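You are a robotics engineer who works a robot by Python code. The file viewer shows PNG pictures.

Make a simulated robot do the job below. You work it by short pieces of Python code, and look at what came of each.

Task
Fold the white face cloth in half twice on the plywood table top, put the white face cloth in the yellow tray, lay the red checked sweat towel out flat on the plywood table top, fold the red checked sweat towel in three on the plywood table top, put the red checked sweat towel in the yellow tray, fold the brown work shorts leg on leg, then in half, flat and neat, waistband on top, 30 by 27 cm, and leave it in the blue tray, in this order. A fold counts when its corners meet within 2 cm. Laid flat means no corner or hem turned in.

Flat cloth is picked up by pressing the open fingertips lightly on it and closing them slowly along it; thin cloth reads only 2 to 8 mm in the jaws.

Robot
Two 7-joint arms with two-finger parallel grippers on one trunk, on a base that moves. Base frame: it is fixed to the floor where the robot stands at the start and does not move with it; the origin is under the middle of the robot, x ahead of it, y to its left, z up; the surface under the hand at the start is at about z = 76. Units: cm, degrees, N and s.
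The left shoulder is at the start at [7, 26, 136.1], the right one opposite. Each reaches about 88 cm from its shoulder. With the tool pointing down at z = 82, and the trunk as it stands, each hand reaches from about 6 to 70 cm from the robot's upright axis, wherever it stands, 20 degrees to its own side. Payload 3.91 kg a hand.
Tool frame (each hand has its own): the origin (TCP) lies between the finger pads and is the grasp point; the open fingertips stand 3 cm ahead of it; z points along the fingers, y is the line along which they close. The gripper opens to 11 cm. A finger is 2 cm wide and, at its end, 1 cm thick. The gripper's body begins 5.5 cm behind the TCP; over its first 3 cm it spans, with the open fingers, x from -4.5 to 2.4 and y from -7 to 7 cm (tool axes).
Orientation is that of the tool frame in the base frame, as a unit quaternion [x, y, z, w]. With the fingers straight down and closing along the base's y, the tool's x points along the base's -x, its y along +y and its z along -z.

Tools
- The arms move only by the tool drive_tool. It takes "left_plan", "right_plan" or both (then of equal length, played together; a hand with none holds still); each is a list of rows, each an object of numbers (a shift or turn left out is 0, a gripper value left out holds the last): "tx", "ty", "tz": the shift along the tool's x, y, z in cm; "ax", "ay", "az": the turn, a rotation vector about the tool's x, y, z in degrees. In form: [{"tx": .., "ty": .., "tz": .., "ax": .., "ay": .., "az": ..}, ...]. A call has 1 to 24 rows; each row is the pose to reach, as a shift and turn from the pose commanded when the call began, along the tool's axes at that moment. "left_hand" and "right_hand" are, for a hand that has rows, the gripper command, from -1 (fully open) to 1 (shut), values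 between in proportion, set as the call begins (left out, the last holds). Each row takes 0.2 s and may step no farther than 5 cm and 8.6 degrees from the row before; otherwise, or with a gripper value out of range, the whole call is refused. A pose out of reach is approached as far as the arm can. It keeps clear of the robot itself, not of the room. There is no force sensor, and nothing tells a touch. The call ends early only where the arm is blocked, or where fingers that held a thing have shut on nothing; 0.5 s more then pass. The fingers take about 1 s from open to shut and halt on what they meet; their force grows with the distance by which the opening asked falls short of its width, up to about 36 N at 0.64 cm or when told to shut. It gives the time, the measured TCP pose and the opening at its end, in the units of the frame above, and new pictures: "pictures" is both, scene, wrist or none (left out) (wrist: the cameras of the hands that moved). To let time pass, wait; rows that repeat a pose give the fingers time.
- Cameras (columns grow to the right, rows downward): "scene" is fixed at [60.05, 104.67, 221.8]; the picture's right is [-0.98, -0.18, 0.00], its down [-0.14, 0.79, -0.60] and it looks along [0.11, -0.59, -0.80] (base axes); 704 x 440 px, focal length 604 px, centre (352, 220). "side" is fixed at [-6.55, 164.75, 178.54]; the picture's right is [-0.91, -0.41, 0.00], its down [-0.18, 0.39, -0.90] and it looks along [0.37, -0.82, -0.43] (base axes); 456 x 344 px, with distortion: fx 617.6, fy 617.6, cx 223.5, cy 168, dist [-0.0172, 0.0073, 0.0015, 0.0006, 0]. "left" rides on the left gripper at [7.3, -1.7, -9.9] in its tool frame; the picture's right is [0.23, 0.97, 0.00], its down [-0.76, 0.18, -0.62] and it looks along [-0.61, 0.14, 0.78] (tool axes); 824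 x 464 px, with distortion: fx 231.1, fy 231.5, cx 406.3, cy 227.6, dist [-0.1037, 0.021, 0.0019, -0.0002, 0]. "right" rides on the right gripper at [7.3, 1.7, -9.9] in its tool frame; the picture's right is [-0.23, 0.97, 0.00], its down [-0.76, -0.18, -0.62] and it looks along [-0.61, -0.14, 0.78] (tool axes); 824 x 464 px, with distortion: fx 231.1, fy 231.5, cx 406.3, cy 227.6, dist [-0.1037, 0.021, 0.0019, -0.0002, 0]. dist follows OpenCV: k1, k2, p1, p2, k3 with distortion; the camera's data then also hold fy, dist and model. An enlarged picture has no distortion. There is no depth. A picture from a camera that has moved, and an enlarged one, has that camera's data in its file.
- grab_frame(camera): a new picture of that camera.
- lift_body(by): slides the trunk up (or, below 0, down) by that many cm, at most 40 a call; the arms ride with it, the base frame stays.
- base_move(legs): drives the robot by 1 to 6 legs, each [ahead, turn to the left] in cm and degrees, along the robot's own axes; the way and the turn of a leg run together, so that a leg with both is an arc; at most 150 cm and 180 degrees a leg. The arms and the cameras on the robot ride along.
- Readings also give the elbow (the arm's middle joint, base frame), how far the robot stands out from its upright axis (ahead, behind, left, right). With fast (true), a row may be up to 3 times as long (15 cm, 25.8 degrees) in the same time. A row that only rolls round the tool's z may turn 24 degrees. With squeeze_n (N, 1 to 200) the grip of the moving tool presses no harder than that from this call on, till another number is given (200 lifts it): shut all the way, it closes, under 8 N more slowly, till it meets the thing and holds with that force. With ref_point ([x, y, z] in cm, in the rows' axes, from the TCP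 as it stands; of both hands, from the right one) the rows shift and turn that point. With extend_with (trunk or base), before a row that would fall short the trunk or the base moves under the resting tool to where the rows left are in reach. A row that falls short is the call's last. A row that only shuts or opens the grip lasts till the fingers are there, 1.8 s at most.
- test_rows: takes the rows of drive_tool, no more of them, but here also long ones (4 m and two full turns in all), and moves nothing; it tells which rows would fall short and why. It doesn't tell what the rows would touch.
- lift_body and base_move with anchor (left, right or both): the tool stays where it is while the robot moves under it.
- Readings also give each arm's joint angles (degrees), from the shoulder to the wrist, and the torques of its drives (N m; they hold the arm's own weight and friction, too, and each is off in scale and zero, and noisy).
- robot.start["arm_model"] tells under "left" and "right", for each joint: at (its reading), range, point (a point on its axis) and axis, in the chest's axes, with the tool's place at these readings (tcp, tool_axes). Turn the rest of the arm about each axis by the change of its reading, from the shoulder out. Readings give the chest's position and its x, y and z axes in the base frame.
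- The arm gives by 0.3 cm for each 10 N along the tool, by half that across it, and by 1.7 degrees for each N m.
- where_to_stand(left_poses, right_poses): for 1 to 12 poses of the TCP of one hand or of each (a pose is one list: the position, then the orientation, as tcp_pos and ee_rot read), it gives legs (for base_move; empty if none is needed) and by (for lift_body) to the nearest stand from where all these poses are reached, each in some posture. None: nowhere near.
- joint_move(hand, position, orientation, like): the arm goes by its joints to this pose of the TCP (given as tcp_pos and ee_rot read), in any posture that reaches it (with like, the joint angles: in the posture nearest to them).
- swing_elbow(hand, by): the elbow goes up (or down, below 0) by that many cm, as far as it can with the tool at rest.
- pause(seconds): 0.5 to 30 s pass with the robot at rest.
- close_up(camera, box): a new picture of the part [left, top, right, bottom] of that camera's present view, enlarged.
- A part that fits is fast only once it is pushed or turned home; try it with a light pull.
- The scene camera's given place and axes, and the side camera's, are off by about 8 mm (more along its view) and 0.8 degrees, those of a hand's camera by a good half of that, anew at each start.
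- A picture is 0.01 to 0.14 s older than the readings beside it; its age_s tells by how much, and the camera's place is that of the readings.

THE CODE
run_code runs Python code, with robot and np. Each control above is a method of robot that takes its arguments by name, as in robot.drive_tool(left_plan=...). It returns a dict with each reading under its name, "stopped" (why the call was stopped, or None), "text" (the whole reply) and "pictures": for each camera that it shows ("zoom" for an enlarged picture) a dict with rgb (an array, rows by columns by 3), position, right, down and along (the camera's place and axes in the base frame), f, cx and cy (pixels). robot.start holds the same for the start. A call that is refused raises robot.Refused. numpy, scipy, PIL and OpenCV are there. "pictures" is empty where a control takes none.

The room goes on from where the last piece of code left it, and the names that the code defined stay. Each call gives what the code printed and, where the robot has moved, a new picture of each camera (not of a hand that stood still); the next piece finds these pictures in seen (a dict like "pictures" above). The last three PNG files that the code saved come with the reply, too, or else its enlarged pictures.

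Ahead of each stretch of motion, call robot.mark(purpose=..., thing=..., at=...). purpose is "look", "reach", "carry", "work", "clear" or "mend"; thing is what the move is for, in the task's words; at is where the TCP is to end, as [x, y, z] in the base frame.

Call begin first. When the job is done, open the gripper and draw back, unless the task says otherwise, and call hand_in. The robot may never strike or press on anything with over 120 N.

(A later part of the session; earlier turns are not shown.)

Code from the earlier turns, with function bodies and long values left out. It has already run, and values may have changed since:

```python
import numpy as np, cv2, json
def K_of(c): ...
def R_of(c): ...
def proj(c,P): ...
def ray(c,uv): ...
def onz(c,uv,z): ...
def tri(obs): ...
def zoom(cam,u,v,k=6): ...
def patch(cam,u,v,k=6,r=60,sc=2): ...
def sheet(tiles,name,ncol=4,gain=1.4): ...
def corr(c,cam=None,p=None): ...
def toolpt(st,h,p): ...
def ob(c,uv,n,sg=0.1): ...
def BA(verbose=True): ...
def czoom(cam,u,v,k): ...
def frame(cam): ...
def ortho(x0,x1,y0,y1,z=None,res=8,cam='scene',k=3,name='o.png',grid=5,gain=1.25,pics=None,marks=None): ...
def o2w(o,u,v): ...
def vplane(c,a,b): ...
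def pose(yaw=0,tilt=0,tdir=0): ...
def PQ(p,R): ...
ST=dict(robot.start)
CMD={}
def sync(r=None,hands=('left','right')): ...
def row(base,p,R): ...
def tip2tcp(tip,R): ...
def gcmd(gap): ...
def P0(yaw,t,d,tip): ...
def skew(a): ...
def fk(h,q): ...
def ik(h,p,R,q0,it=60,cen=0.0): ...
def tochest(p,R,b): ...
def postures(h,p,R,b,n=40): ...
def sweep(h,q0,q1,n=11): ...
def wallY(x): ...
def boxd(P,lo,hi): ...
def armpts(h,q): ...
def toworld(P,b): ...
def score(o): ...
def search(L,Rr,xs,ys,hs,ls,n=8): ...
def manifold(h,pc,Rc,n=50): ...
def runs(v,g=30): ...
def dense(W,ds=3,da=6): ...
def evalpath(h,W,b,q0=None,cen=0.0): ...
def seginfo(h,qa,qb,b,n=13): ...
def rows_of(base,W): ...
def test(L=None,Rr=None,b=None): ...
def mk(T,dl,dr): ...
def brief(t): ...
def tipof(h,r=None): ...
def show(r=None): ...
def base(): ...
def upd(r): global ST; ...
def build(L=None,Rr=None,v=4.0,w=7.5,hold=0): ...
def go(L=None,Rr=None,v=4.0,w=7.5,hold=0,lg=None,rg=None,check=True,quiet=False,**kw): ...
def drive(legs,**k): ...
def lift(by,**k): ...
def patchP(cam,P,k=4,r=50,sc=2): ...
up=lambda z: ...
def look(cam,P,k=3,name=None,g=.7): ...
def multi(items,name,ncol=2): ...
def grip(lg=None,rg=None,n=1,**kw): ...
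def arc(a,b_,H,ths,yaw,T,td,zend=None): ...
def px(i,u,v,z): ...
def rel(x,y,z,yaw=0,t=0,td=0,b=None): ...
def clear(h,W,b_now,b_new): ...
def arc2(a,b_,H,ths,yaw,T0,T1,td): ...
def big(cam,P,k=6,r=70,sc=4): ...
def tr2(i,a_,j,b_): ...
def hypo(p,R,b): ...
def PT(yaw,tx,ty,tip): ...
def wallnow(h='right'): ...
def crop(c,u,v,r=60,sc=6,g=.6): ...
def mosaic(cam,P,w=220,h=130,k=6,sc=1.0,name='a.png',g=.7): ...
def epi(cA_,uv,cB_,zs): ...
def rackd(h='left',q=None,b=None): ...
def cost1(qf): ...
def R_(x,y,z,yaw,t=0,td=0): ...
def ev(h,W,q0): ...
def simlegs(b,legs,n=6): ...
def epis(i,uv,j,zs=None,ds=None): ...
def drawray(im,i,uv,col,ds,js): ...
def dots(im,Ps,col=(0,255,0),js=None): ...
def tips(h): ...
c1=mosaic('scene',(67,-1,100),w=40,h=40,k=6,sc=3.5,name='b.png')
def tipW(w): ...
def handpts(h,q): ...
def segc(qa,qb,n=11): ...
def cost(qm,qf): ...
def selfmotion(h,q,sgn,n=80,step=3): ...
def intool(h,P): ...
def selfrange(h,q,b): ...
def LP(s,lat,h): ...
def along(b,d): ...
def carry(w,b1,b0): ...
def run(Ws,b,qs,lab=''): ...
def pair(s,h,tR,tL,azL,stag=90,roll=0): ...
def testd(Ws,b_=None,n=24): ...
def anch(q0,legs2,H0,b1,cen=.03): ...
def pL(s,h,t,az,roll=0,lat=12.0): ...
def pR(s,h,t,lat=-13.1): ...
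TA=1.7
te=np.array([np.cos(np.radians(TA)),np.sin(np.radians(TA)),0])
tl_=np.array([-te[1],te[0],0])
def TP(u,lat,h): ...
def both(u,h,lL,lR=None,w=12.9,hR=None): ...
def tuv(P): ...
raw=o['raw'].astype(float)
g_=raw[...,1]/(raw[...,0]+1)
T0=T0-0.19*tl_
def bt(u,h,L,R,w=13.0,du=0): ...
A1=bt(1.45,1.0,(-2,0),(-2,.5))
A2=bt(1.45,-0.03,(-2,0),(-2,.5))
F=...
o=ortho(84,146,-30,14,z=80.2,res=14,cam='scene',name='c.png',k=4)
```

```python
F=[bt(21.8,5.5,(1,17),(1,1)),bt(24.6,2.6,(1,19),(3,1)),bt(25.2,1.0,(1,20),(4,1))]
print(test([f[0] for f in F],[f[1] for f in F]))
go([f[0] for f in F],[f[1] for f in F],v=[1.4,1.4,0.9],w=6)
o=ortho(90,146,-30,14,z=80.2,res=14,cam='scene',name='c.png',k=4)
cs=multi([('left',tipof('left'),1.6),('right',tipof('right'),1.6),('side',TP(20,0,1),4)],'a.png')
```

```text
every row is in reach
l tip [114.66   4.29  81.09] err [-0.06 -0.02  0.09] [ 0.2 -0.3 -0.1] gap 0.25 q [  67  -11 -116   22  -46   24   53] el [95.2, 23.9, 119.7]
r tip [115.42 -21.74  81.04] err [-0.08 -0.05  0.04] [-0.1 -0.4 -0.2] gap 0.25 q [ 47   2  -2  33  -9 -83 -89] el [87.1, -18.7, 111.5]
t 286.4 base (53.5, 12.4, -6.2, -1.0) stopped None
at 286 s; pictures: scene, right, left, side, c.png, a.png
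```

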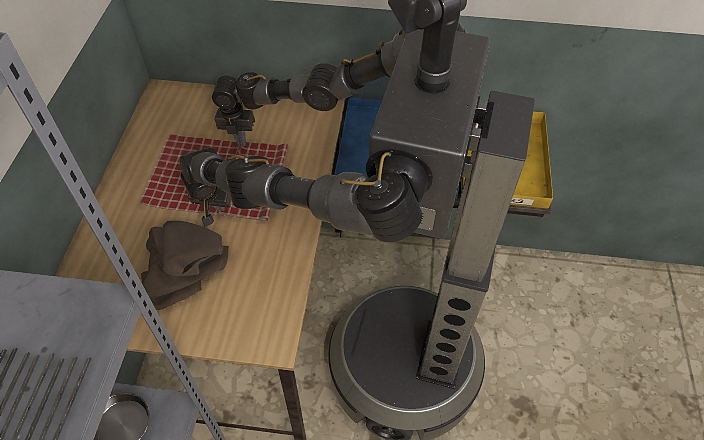

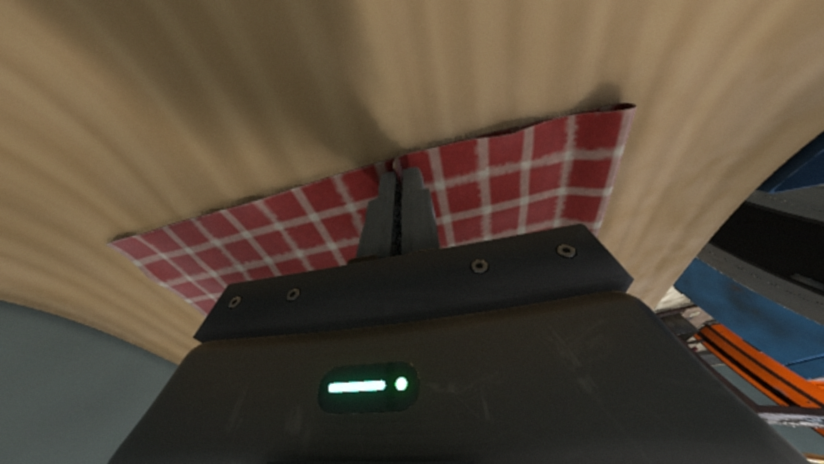

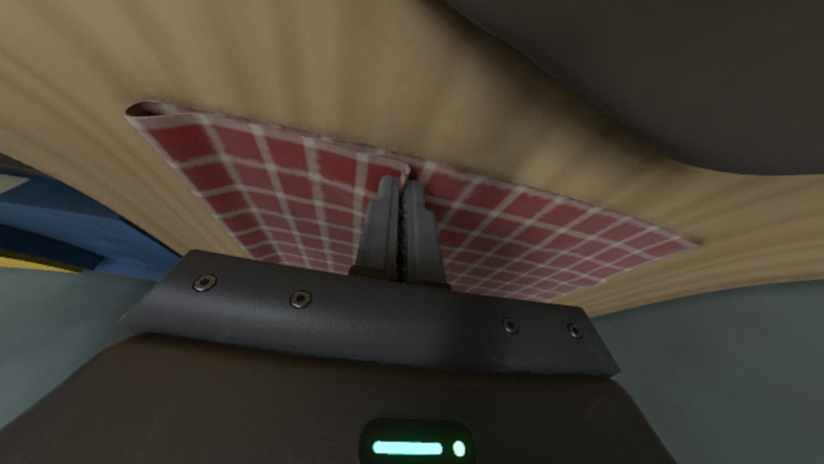

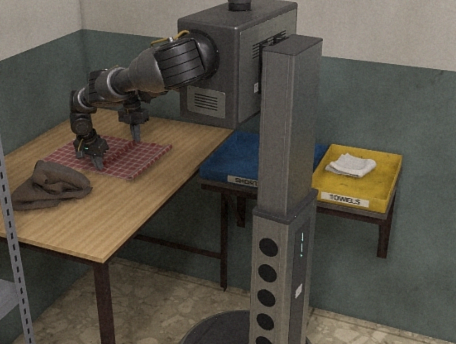

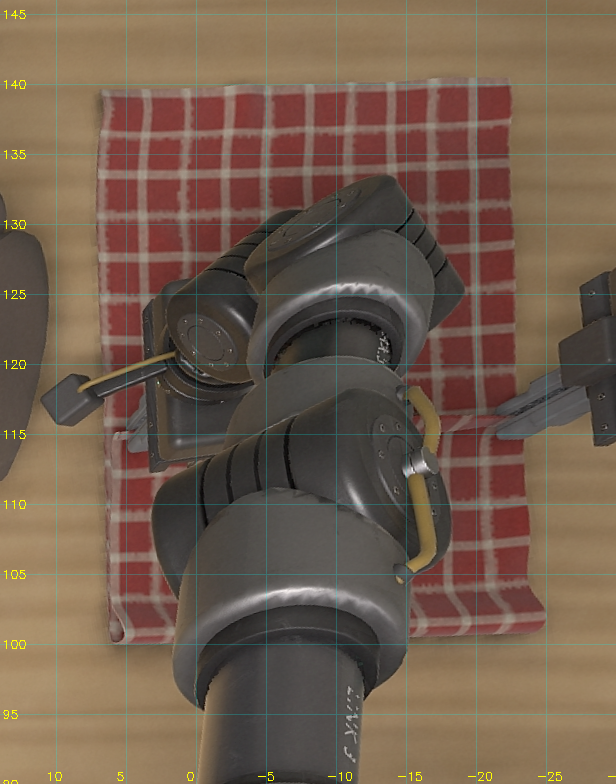

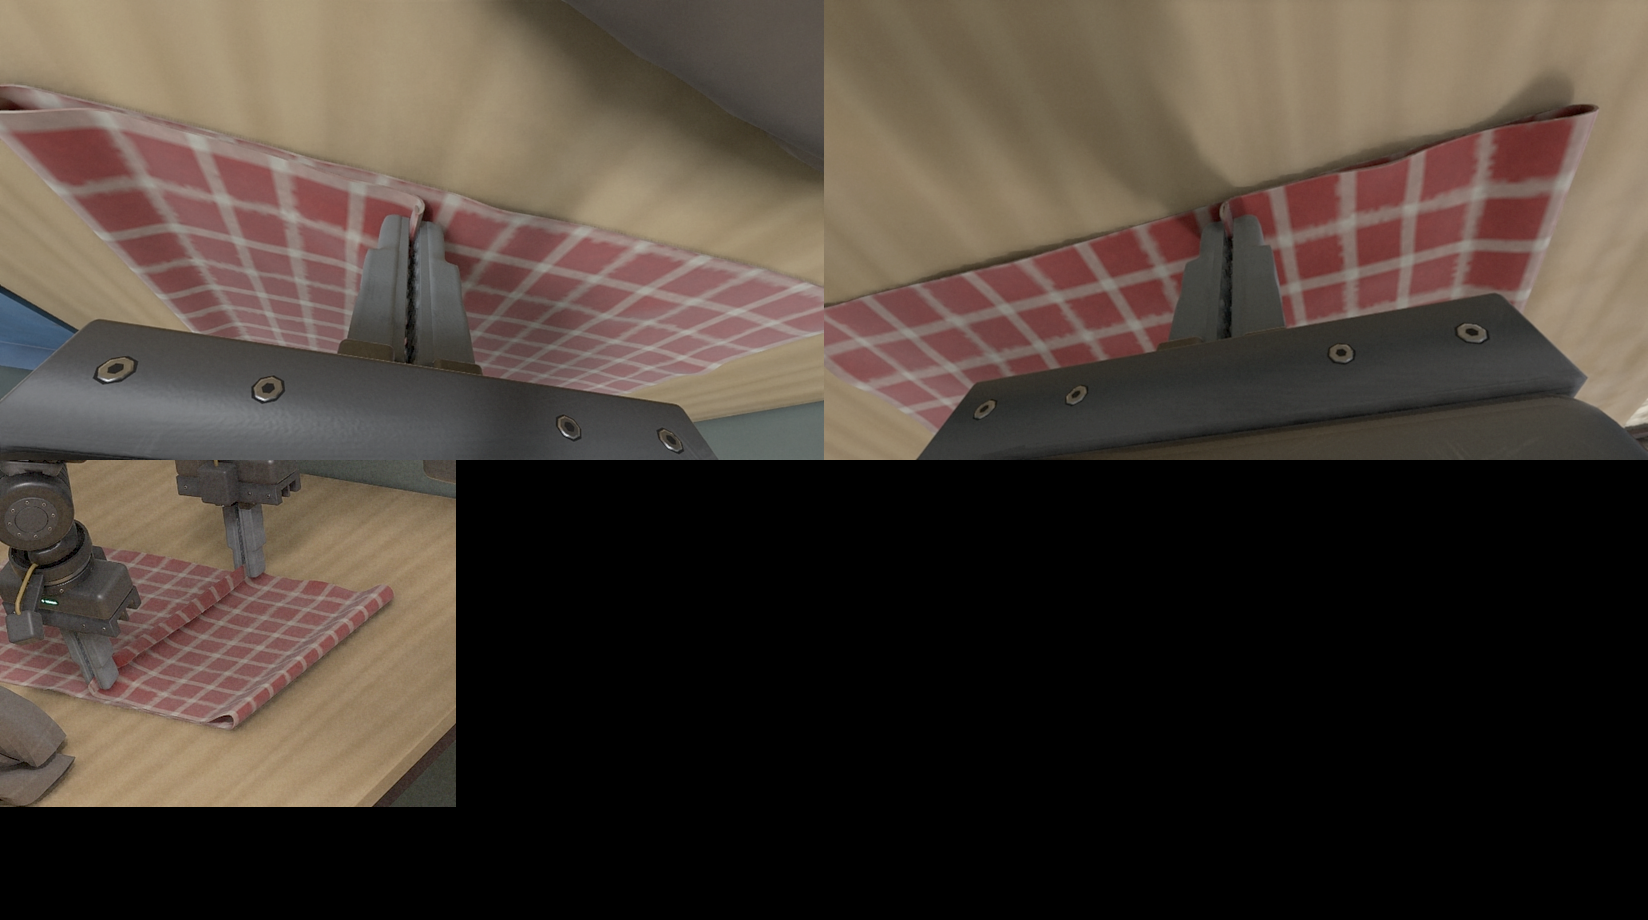

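```python
for uv,k in (((1283,200),1),((1346,205),2),((1414,190),3)): print('R',tuv(px(1,*uv,80.5)),'lands',round(tuv(px(1,*uv,80.5))[0]+2.7+2.97*k+9.2,1))
for uv,k in (((352,210),1),((285,190),2),((205,160),3)): print('L',tuv(px(0,*uv,80.5)),'lands',round(tuv(px(0,*uv,80.5))[0]+2.7+2.97*k+9.2,1))
F=[bt(25.5,1.3,(1,20),(4,1)),bt(26,4.5,(-1,19),(2,1)),bt(25,9,(-5,14),(-6,2))]
print(test([f[0] for f in F],[f[1] for f in F]))
```

```text
R [ 22.71 -14.16   0.5 ] lands 37.6
R [ 19.99 -13.2    0.5 ] lands 37.8
R [ 17.01 -13.1    0.5 ] lands 37.8
L [22.37 13.34  0.5 ] lands 37.2
L [19.62 13.61  0.5 ] lands 37.5
L [16.74 14.22  0.5 ] lands 37.6
every row is in reach
at 286 s; pictures: scene, side
```

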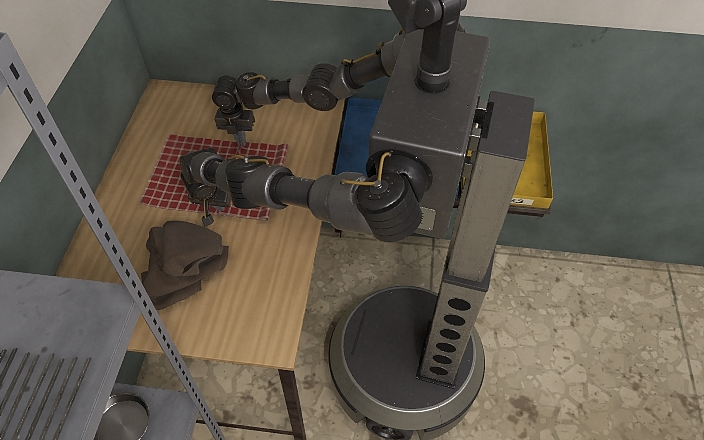

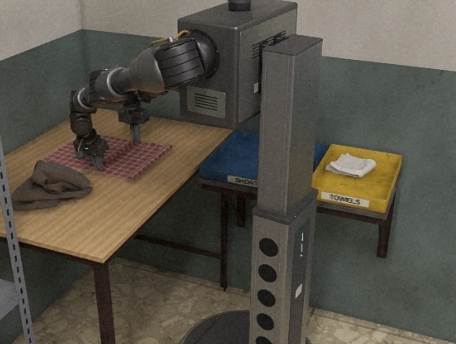

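```python
F0=bt(25.45,0.9,(1,20),(4,1))
go([F0[0]],[F0[1]],v=0.5,quiet=True)
robot.mark(purpose='clear',thing='red checked sweat towel',at=list(F[-1][1][0]))
go([f[0] for f in F],[f[1] for f in F],v=[0.12,1.6,3],w=7,lg=3.7,rg=3.7)
o=ortho(90,146,-30,14,z=80.4,res=14,cam='scene',name='c.png',k=4)
cs=multi([('left',TP(28,13,0),2.5),('right',TP(28,-13,0),2.5),('side',TP(22,0,1),4)],'a.png')
```

```text
l tip [114.49   4.29  89.07] err [-0.02 -0.    0.07] [-0.1 -0.1  0.3] gap 3.65 q [  77   -2 -106   54  -55    1   65] el [99.2, 29.5, 126.0]
r tip [115.19 -21.7   89.03] err [-0.09 -0.01  0.03] [ 0.1 -0.  -0.1] gap 3.65 q [ 36   1   3  67 -14 -98 -87] el [82.4, -17.8, 106.5]
t 289.1 base (53.5, 12.4, -6.2, -1.0) stopped None
at 289 s; pictures: scene, right, left, side, c.png, a.png
```

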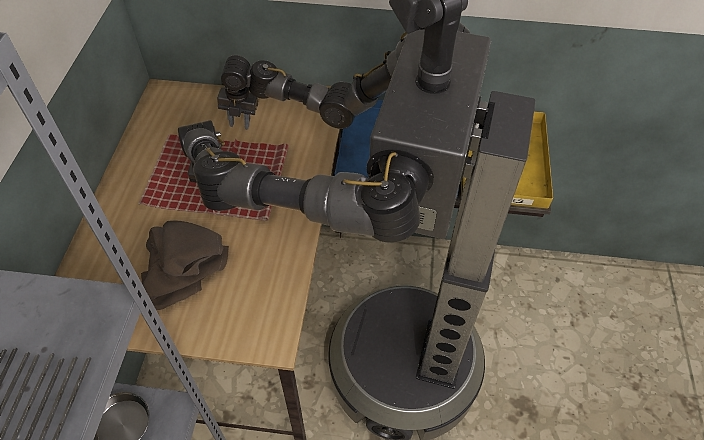

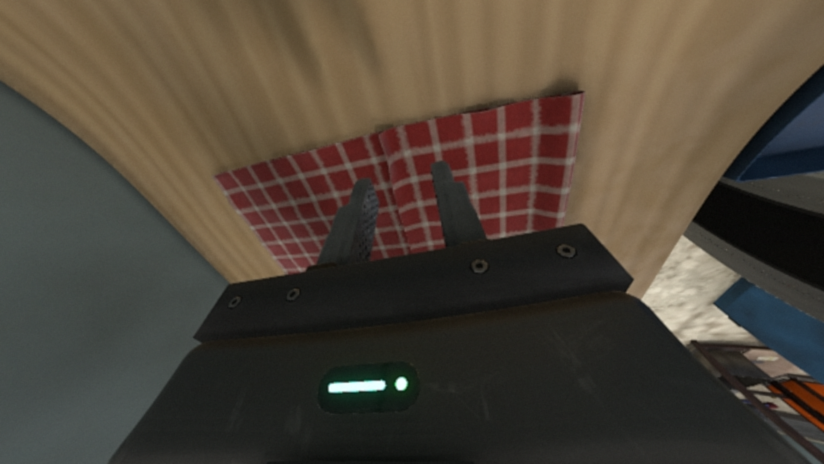

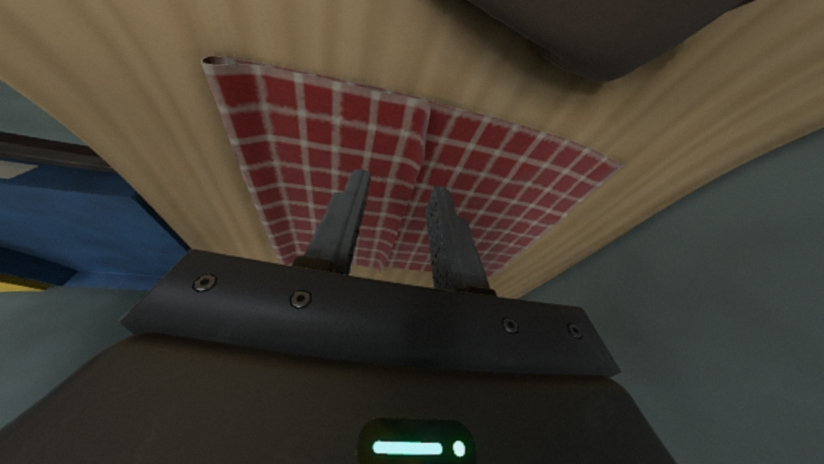

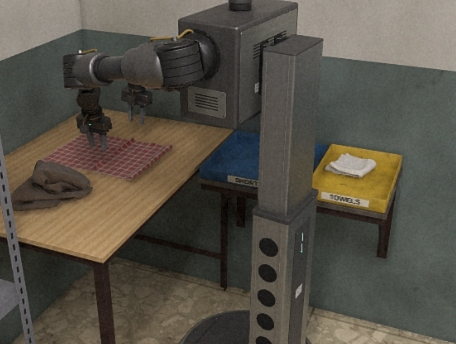

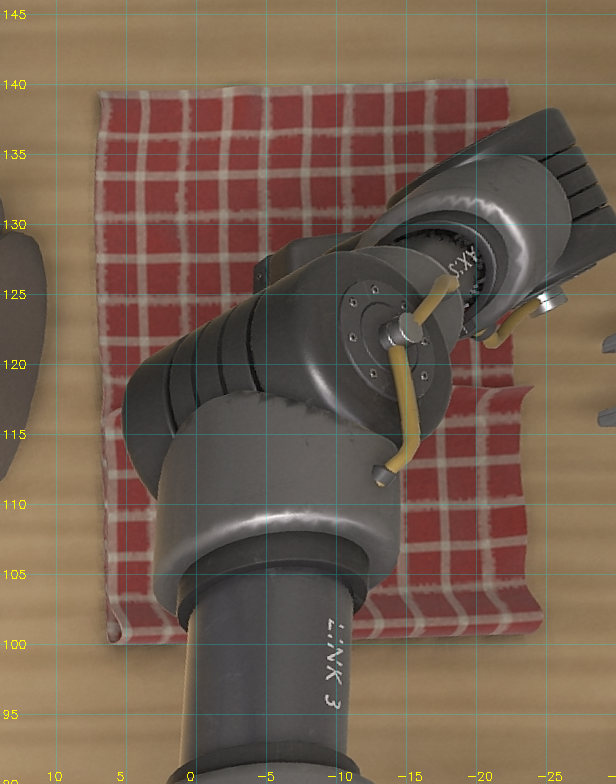

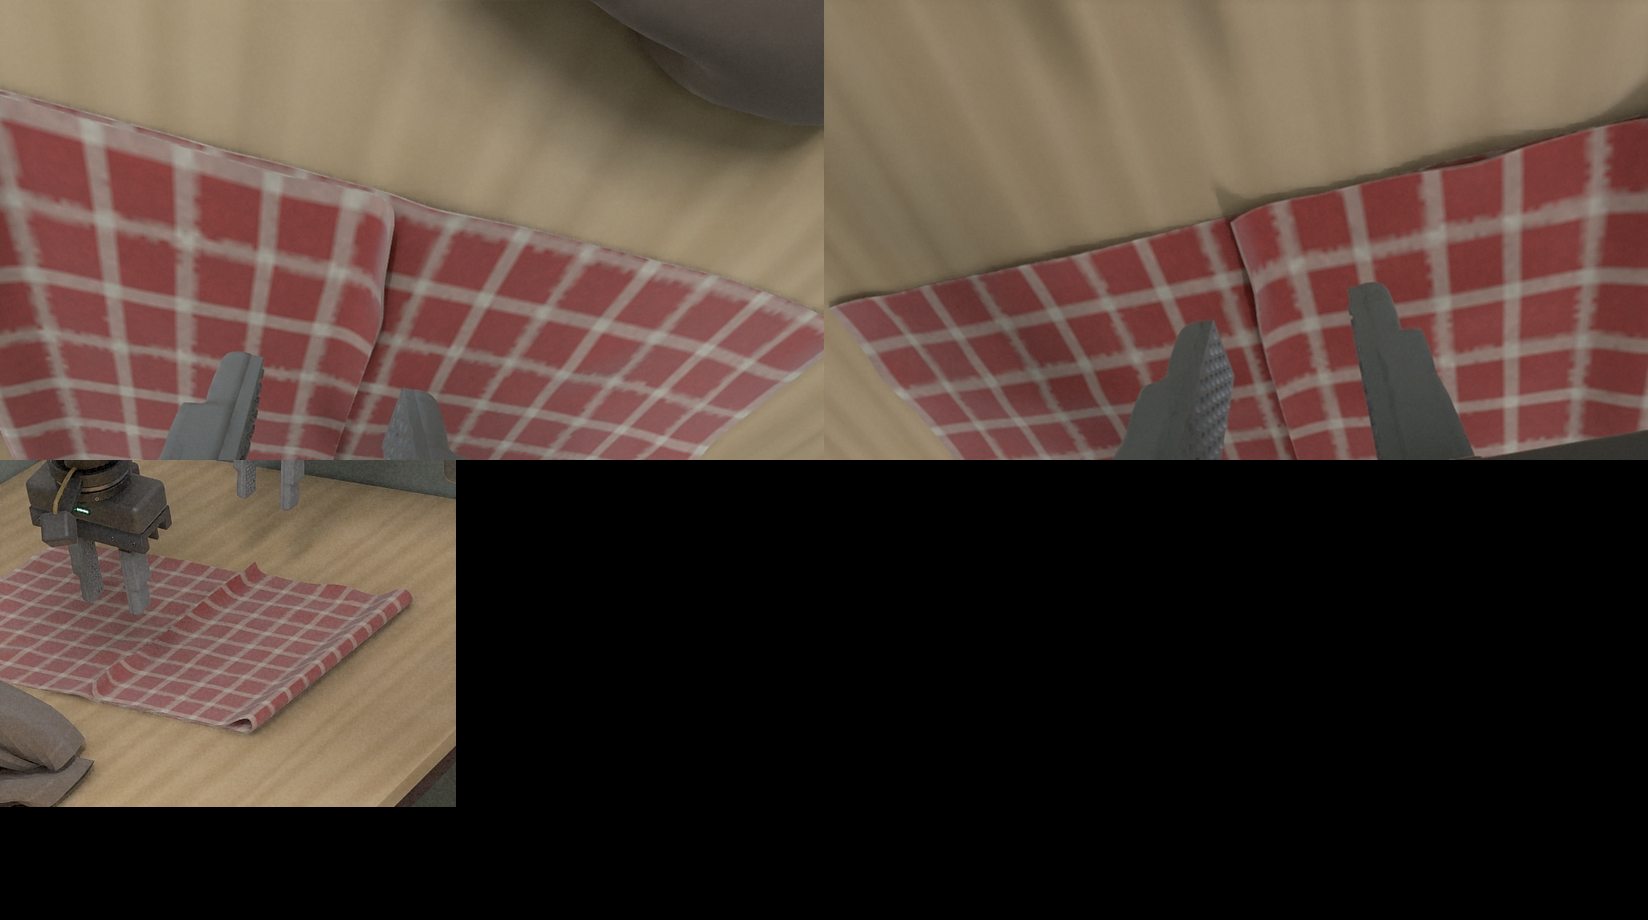

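```python
cs=multi([('left',TP(27,14,1),6),('right',TP(27,-14,1),6),('side',TP(27,14,1),6),('side',TP(27,-14,1),6),('scene',TP(27,14,1),6),('scene',TP(27,-14,1),6)],'a.png')
```

```text
at 289 s; pictures: a.png
```

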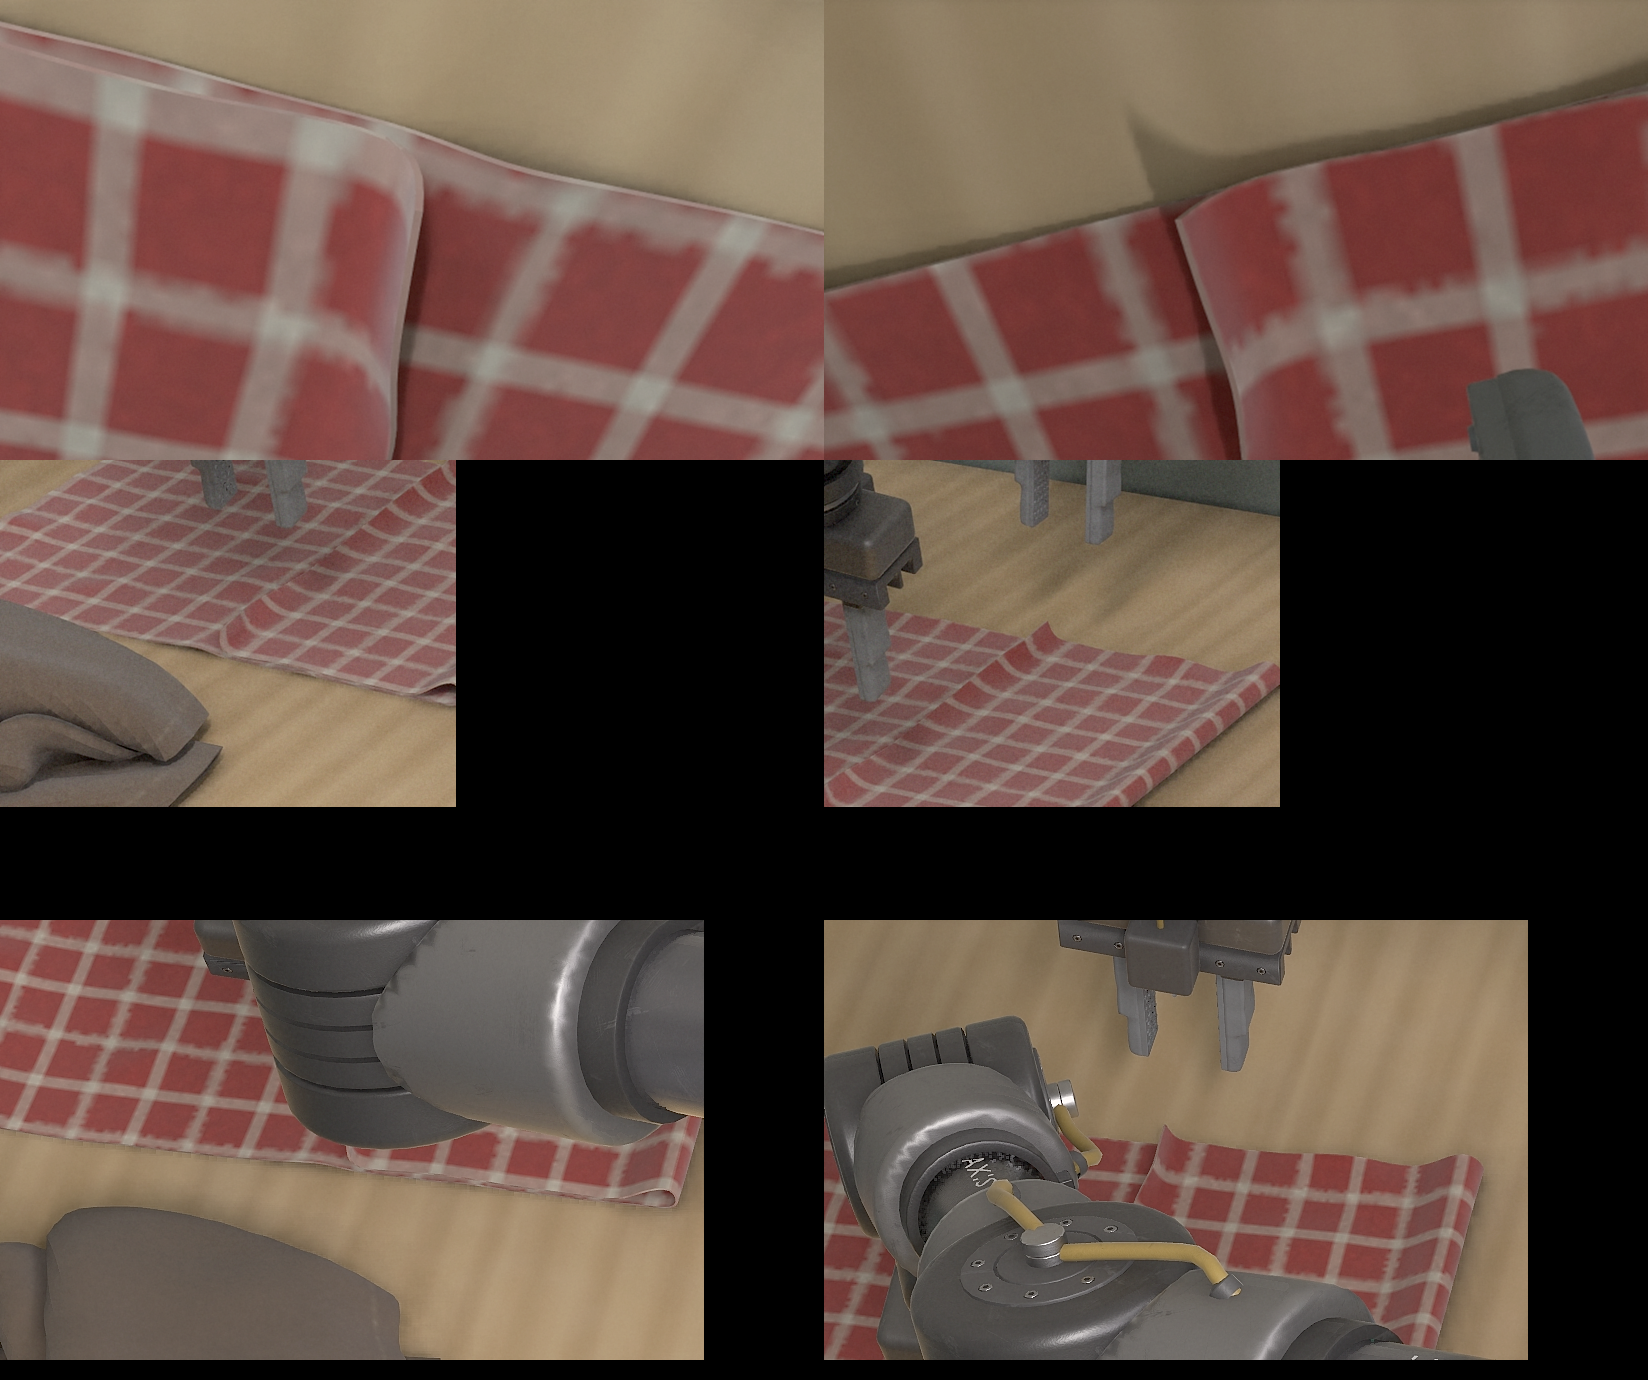

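```python
for nm,a in (('Rc',tr2(1,(1176,220),3,(1048,622))),('Rc',tr2(1,(1176,220),5,(1166,1125))),('Lc',tr2(0,(422,205),2,(221,630)))): print(nm,tuv(a[0]),a[1])
print('R top stripe0',tuv(px(1,1305,180,80.5)),'bottom next',tuv(px(1,1110,230,80.2)))
print('L top stripe0',tuv(px(0,325,140,80.5)),'bottom next',tuv(px(0,575,195,80.2)))
print('crease', tuv(px(4,675,1195,80.9)),tuv(px(5,1482,1170,81.0)))
```

```text
Rc [ 27.74 -14.64   1.45] 0.06
Rc [ 27.72 -14.62   1.44] 0.09
Lc [26.89 14.86  1.64] 0.02
R top stripe0 [ 25.83 -14.56   0.5 ] bottom next [ 29.33 -14.4    0.2 ]
L top stripe0 [25.52 14.92  0.5 ] bottom next [29.47 14.89  0.2 ]
crease [10.59 14.99  0.9 ] [ 10.32 -14.19   1.  ]
at 289 s; pictures: none, as the robot has not moved
```

```python
robot.mark(purpose='mend',thing='red checked sweat towel',at=list(TP(27.5,-13,3.7)))
drive([[24.5,0]],anchor='both'); print(wallnow(),rackd())
def bt2(uL,uR,h,L,R,wL=13.5,wR=13.1): return (PT(270+TA,*L,TP(uL,wL,h)),PT(90+TA,*R,TP(uR,-wR,h)))
F=[bt2(26.8,27.4,3,(0,3),(0,1)),bt2(26.8,27.4,0.68,(0,1),(0,.5))]
go([f[0] for f in F],[f[1] for f in F],v=[2.5,1.0],w=6,lg=3,rg=3,quiet=True)
grip(lg=0,rg=0,squeeze_n=12)
cs=multi([('left',tipof('left'),3),('right',tipof('right'),3)],'a.png')
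```

```text
l tip [114.04   4.49  89.03] err [0. 0. 0.] [0. 0. 0.] gap 3.65 q [  72    6 -106  110  -66  -33  107] el [122.7, 32.2, 122.3]
r tip [114.86 -21.5   89.  ] err [0. 0. 0.] [0. 0. 0.] gap 3.65 q [   0    1    1  122    0 -115  -98] el [84.7, -17.8, 97.3]
t 294.6 base (77.5, 9.8, -5.9, -1.0) stopped None
29.2 19.0
l tip [116.33   4.81  80.7 ] err [ 0.03 -0.04  0.02] [ 0.  -0.2 -0.1] gap 0.19 q [  66   -3 -110   84  -67  -22   94] el [120.4, 26.8, 119.0]
r tip [117.63 -21.78  80.68] err [-0.05 -0.06  0.  ] [0.1 0.1 0. ] gap 0.21 q [   4    0    2  101   -1 -105  -99] el [87.2, -17.6, 97.6]
t 298.8 base (77.5, 9.8, -5.9, -1.0) stopped None
at 299 s; pictures: scene, right, left, side, a.png
```

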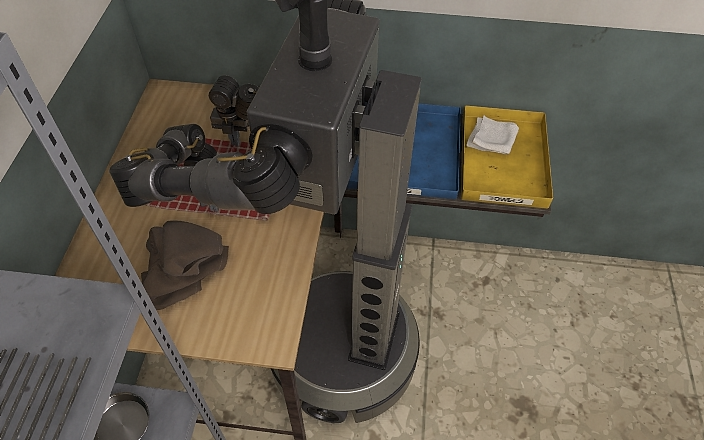

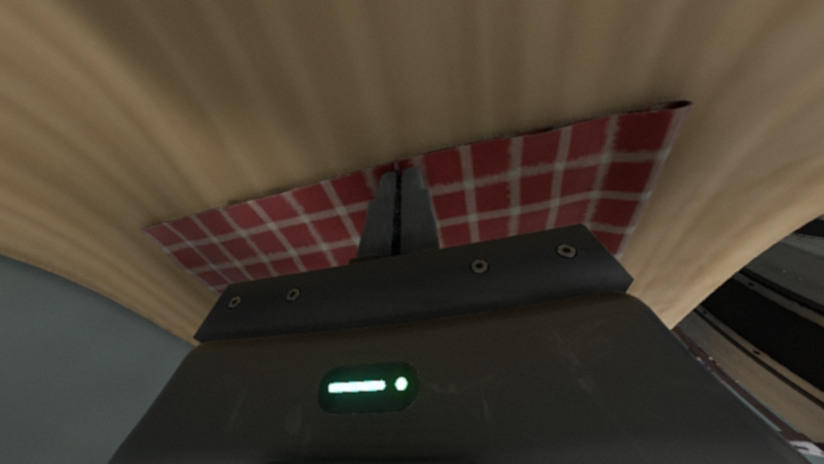

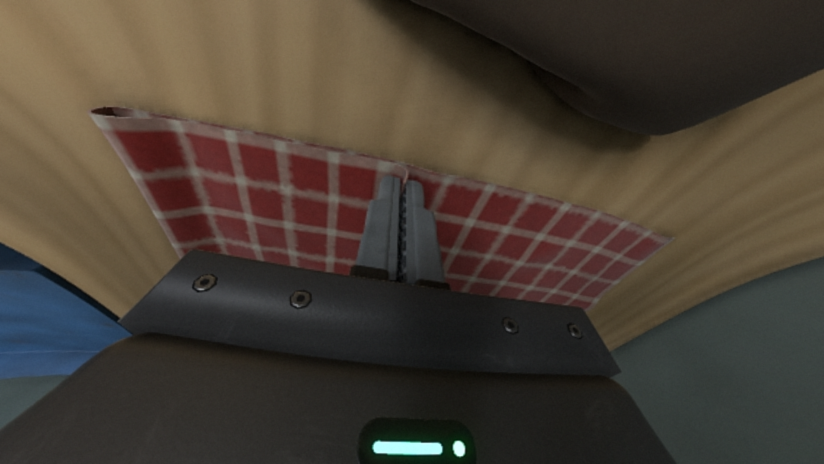

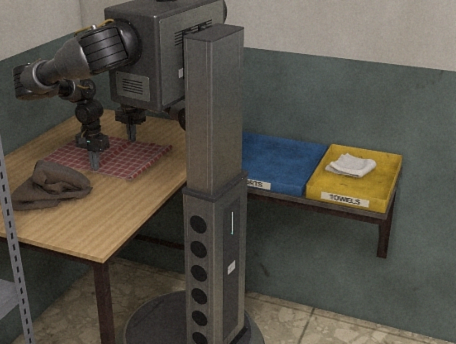

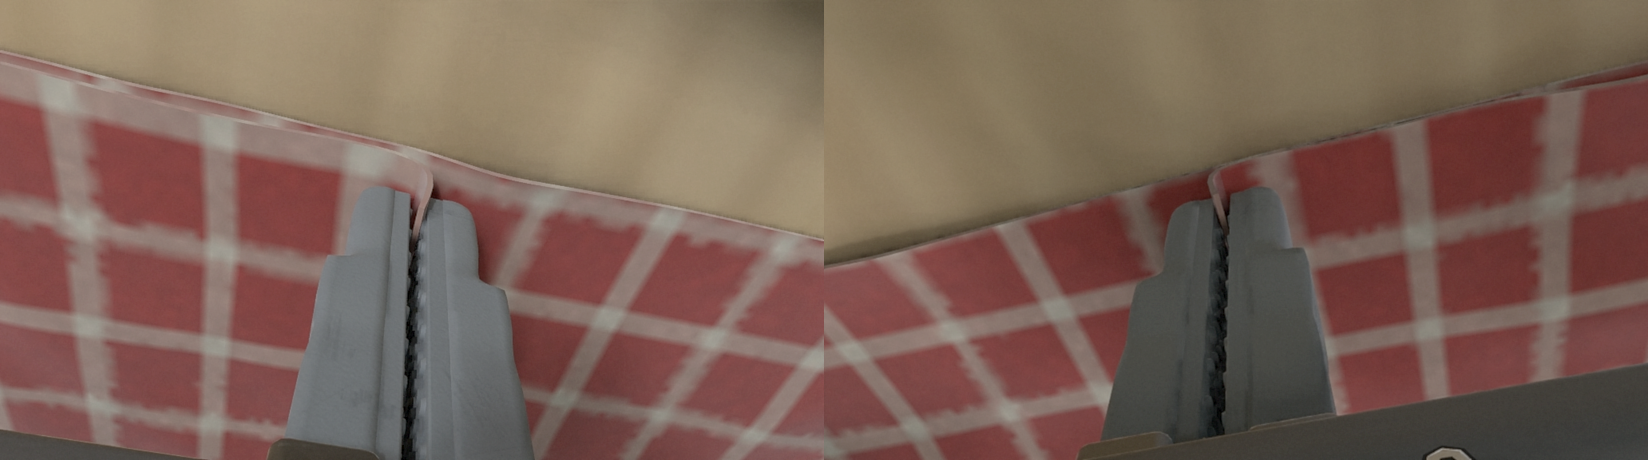

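```python
F=[bt2(27.7,28.0,2.0,(6,1),(3,.5)),bt2(28.6,28.8,0.85,(15,1),(9,.5))]
go([f[0] for f in F],[f[1] for f in F],v=0.7,w=4,quiet=True)
F=[bt2(28.7,28.9,1.0,(15,1),(9,.5)),bt2(30,30.2,3.5,(10,2),(5,.5)),bt2(40,40,6.5,(0,4),(-2,1))]
robot.mark(purpose='reach',thing='red checked sweat towel',at=list(TP(48.8,-13,3)))
go([f[0] for f in F],[f[1] for f in F],v=[0.05,1.5,3.5],w=7,lg=3.7,rg=3.7)
cs=multi([('left',TP(29,14,1),5),('right',TP(29,-14,1),5),('side',TP(29,14,1),6),('side',TP(29,-14,1),6),('left',TP(50,14,0),4),('right',TP(50,-14,0),4)],'a.png')
```

```text
l tip [129.53   5.19  86.55] err [ 0.04 -0.04  0.05] [-0.1  0.  -0.3] gap 3.7 q [  76    0 -107   68  -65   -6   76] el [123.0, 28.0, 124.8]
r tip [130.23 -21.38  86.48] err [-0.04 -0.02 -0.02] [-0.1  0.  -0.1] gap 3.7 q [  23    0   -1   86   -2 -107  -95] el [99.3, -18.6, 101.5]
t 303.5 base (77.5, 9.8, -5.9, -1.0) stopped None
at 303 s; pictures: scene, right, left, side, a.png
```

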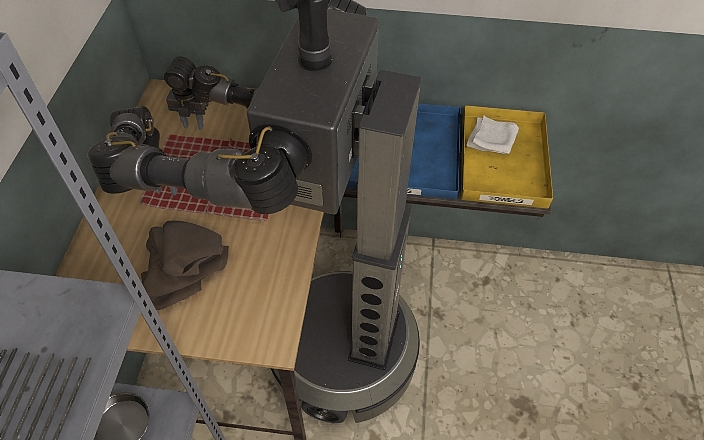

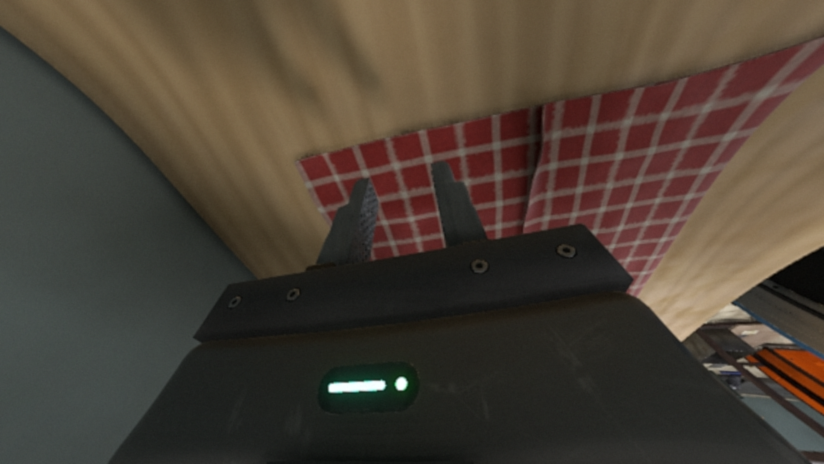

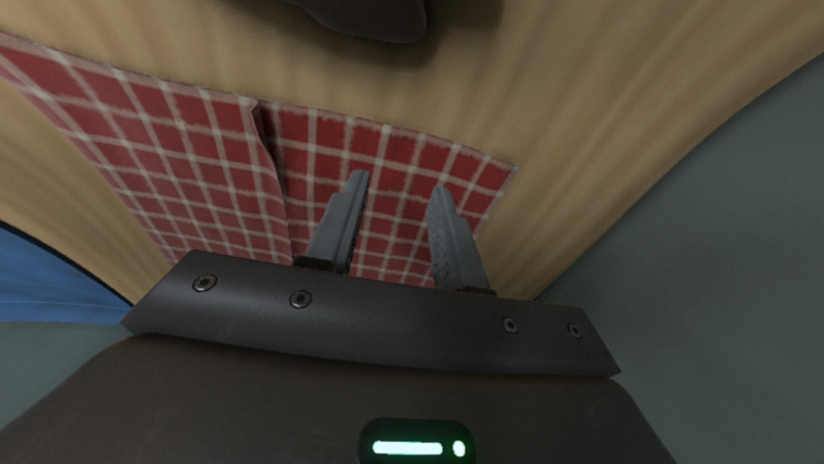

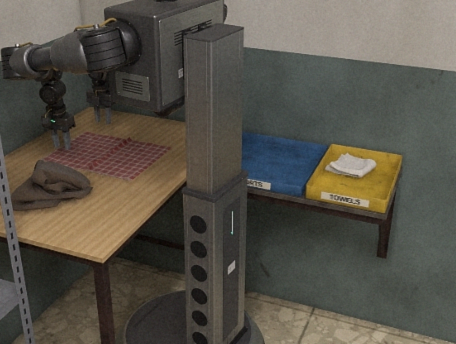

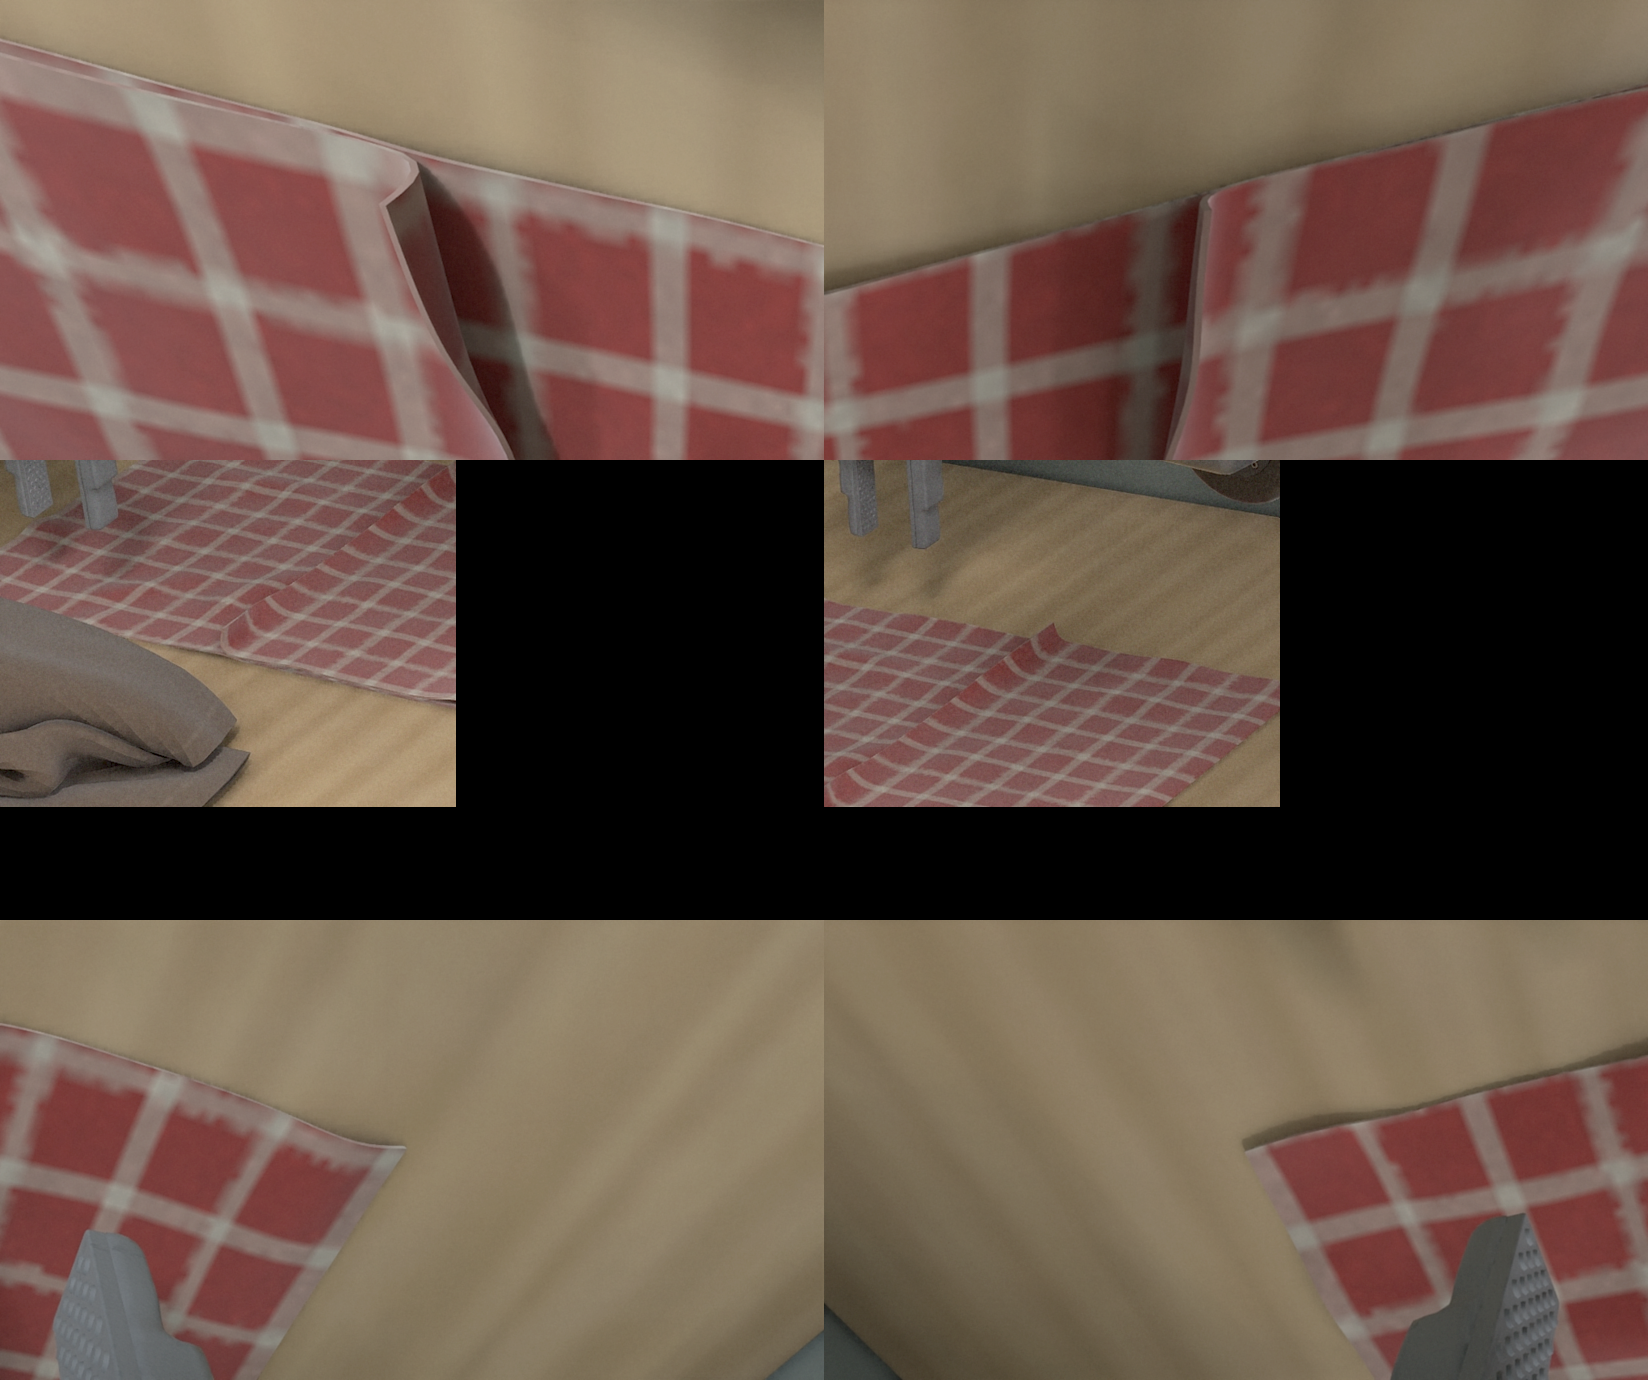

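```python
for nm,a in (('Rc',tr2(1,(1208,197),3,(1053,623))),('Lc',tr2(0,(385,205),2,(224,627)))): print(nm,tuv(a[0]),a[1])
print('R top stripe0',tuv(px(1,1283,185,80.5)),'bottom',tuv(px(1,1155,215,80.2)),tuv(px(1,992,260,80.2)))
print('L top stripe0',tuv(px(0,345,155,80.5)),'bottom',tuv(px(0,495,190,80.2)),tuv(px(0,668,222,80.2)))
print('E',tuv(px(4,405,1147,80.2)),tuv(px(4,335,1262,80.2)),'D',tuv(px(5,1246,1153,80.3)),tuv(px(5,1293,1245,80.3)))
o=ortho(94,146,-30,14,z=80.2,res=14,cam='side',name='c.png',k=5)
```

```text
Rc [ 29.36 -14.88   1.36] 0.06
Lc [28.7  14.76  1.78] 0.04
R top stripe0 [ 27.68 -14.59   0.5 ] bottom [ 29.63 -14.52   0.2 ] [ 32.47 -14.41   0.2 ]
L top stripe0 [27.5  14.97  0.5 ] bottom [29.73 14.88  0.2 ] [32.67 15.05  0.2 ]
E [50.15 14.71  0.2 ] [50.2  11.36  0.2 ] D [ 50.12 -14.56   0.3 ] [ 50.24 -11.99   0.3 ]
at 303 s; pictures: c.png
```

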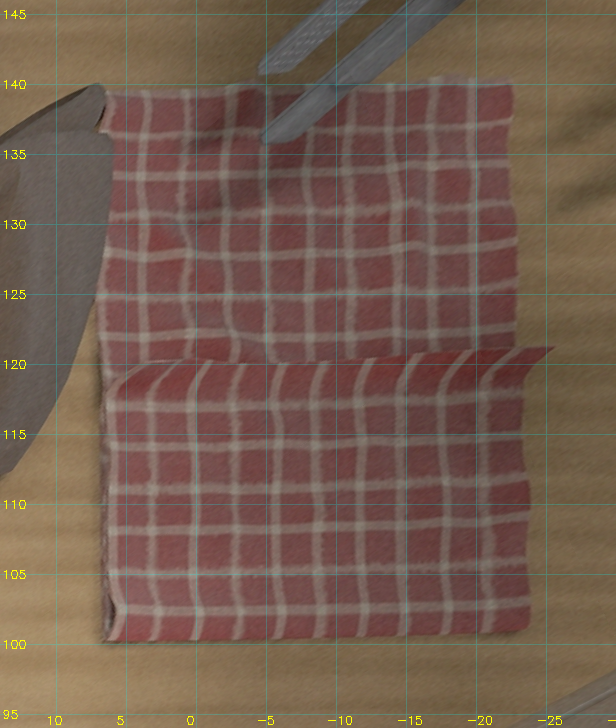

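```python
ue=50.2
def scoop(th,g,sy=0,press=0.06):
    t=np.radians(th); a=np.array([np.cos(t),np.sin(t)]); n=np.array([-np.sin(t),np.cos(t)])
    C=np.array([ue-3.25-.5,0.17-press+.5])+(g/2+.5)*a-.5*n
    return C
for th,g in ((-2,3.7),(0,3.05),(20,3.05),(40,3.05)): print(th,g,scoop(th,g).round(2))
b=base(); qs=[ST['left_joint angles'],ST['right_joint angles']]
for dz in (0,-4):
    b1=(b[0],b[1],b[2],b[3]+dz); H=tuple((w[0]+up(dz),w[1]) for w in (CMD['left'],CMD['right']))
    S=[H]+[bt(*scoop(th,g),(-th,0),(-th,0),w=13.0) for th,g in ((-2,3.7),(20,3.05),(40,3.05))]
    run(S,b1,qs); print(testd(S[1:],b1))
```

```text
-2 3.7 [48.78  0.03]
0 3.05 [48.48  0.11]
20 3.05 [48.52  0.83]
40 3.05 [48.32  1.53]
 l (1.9, 0, 53, 14) [  62   -1 -109   66  -43  -55   62] el [119.  28. 117.] rack 21.6
 r (0.0, 8, 28, 11) [ 14   4  -4  81 -10 -54 -83] el [ 93. -21.  99.] rack 
left hand would fall short: row 4 (row 4: joint 2, 3 at its end (1 is at the shoulder); short by 1.7 cm and 1.0 degrees; another posture of the arm reaches the last pose; with extend_with the robot looks for a place from which the rows are in reach)
 l (0.2, 0, 53, 15) [  66    0 -106   72  -53  -56   71] el [121.  28. 115.] rack 21.5
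 r (0.0, 8, 28, 11) [ 14   2   0  88 -12 -61 -85] el [ 94. -19.  95.] rack 
every row is in reach
at 303 s; pictures: scene, side
```

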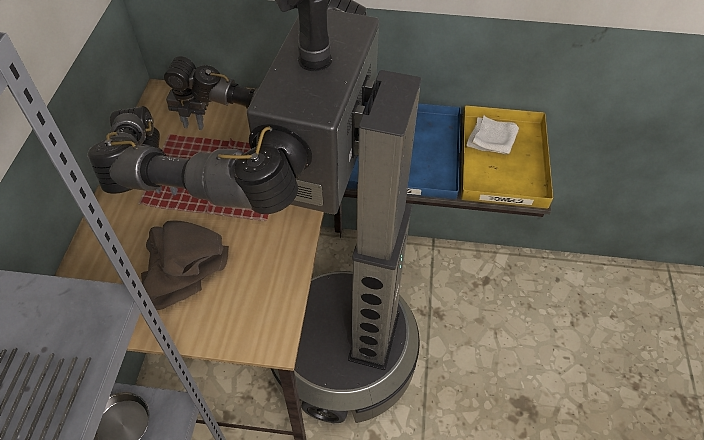

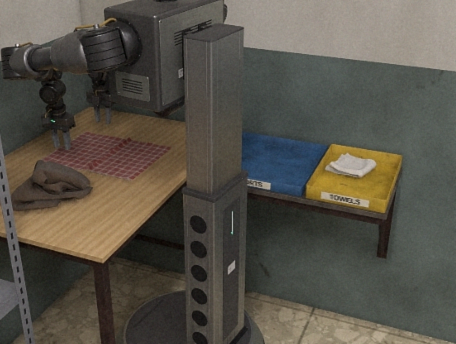

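```python
robot.mark(purpose='reach',thing='red checked sweat towel',at=list(TP(48.8,-13,3)))
r=upd(robot.lift_body(by=-4)); sync()
c0=scoop(-2,3.7); S=[bt(c0[0]-1.5,2.0,(0,1),(0,0)),bt(c0[0],0.9,(2,0),(2,0)),bt(*c0,(2,0),(2,0))]
go([s[0] for s in S],[s[1] for s in S],v=[3,1.5,.5],w=6,quiet=True)
c1=scoop(-1,3.1); S=[bt(*c1,(1,0),(1,0))]
go([s[0] for s in S],[s[1] for s in S],v=.15,w=6,lg=3.1,rg=3.1)
cs=multi([('left',tipof('left'),4),('right',tipof('right'),4),('side',tipof('left'),6),('side',tipof('right'),6)],'a.png')
```

```text
NOT MOVED 6 left hand would fall short: row 6 (row 6: joint 2, 3 at its end (1 is at the shoulder); short by 0.6 cm and 0.0 degrees; another posture of the arm reaches the last pose; with extend_with the robot looks for a place from which the rows are in reach)
Traceback (most recent call last):
  File "code162", line 4, in <module>
    go([s[0] for s in S],[s[1] for s in S],v=[3,1.5,.5],w=6,quiet=True)
    ~~^^^^^^^^^^^^^^^^^^^^^^^^^^^^^^^^^^^^^^^^^^^^^^^^^^^^^^^^^^^^^^^^^
  File "code18", line 33, in go
    if 'short' in t: print('NOT MOVED',N,t); raise RuntimeError('short')
                                             ^^^^^^^^^^^^^^^^^^^^^^^^^^^
RuntimeError: short
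at 305 s; pictures: scene, right, left, side
```

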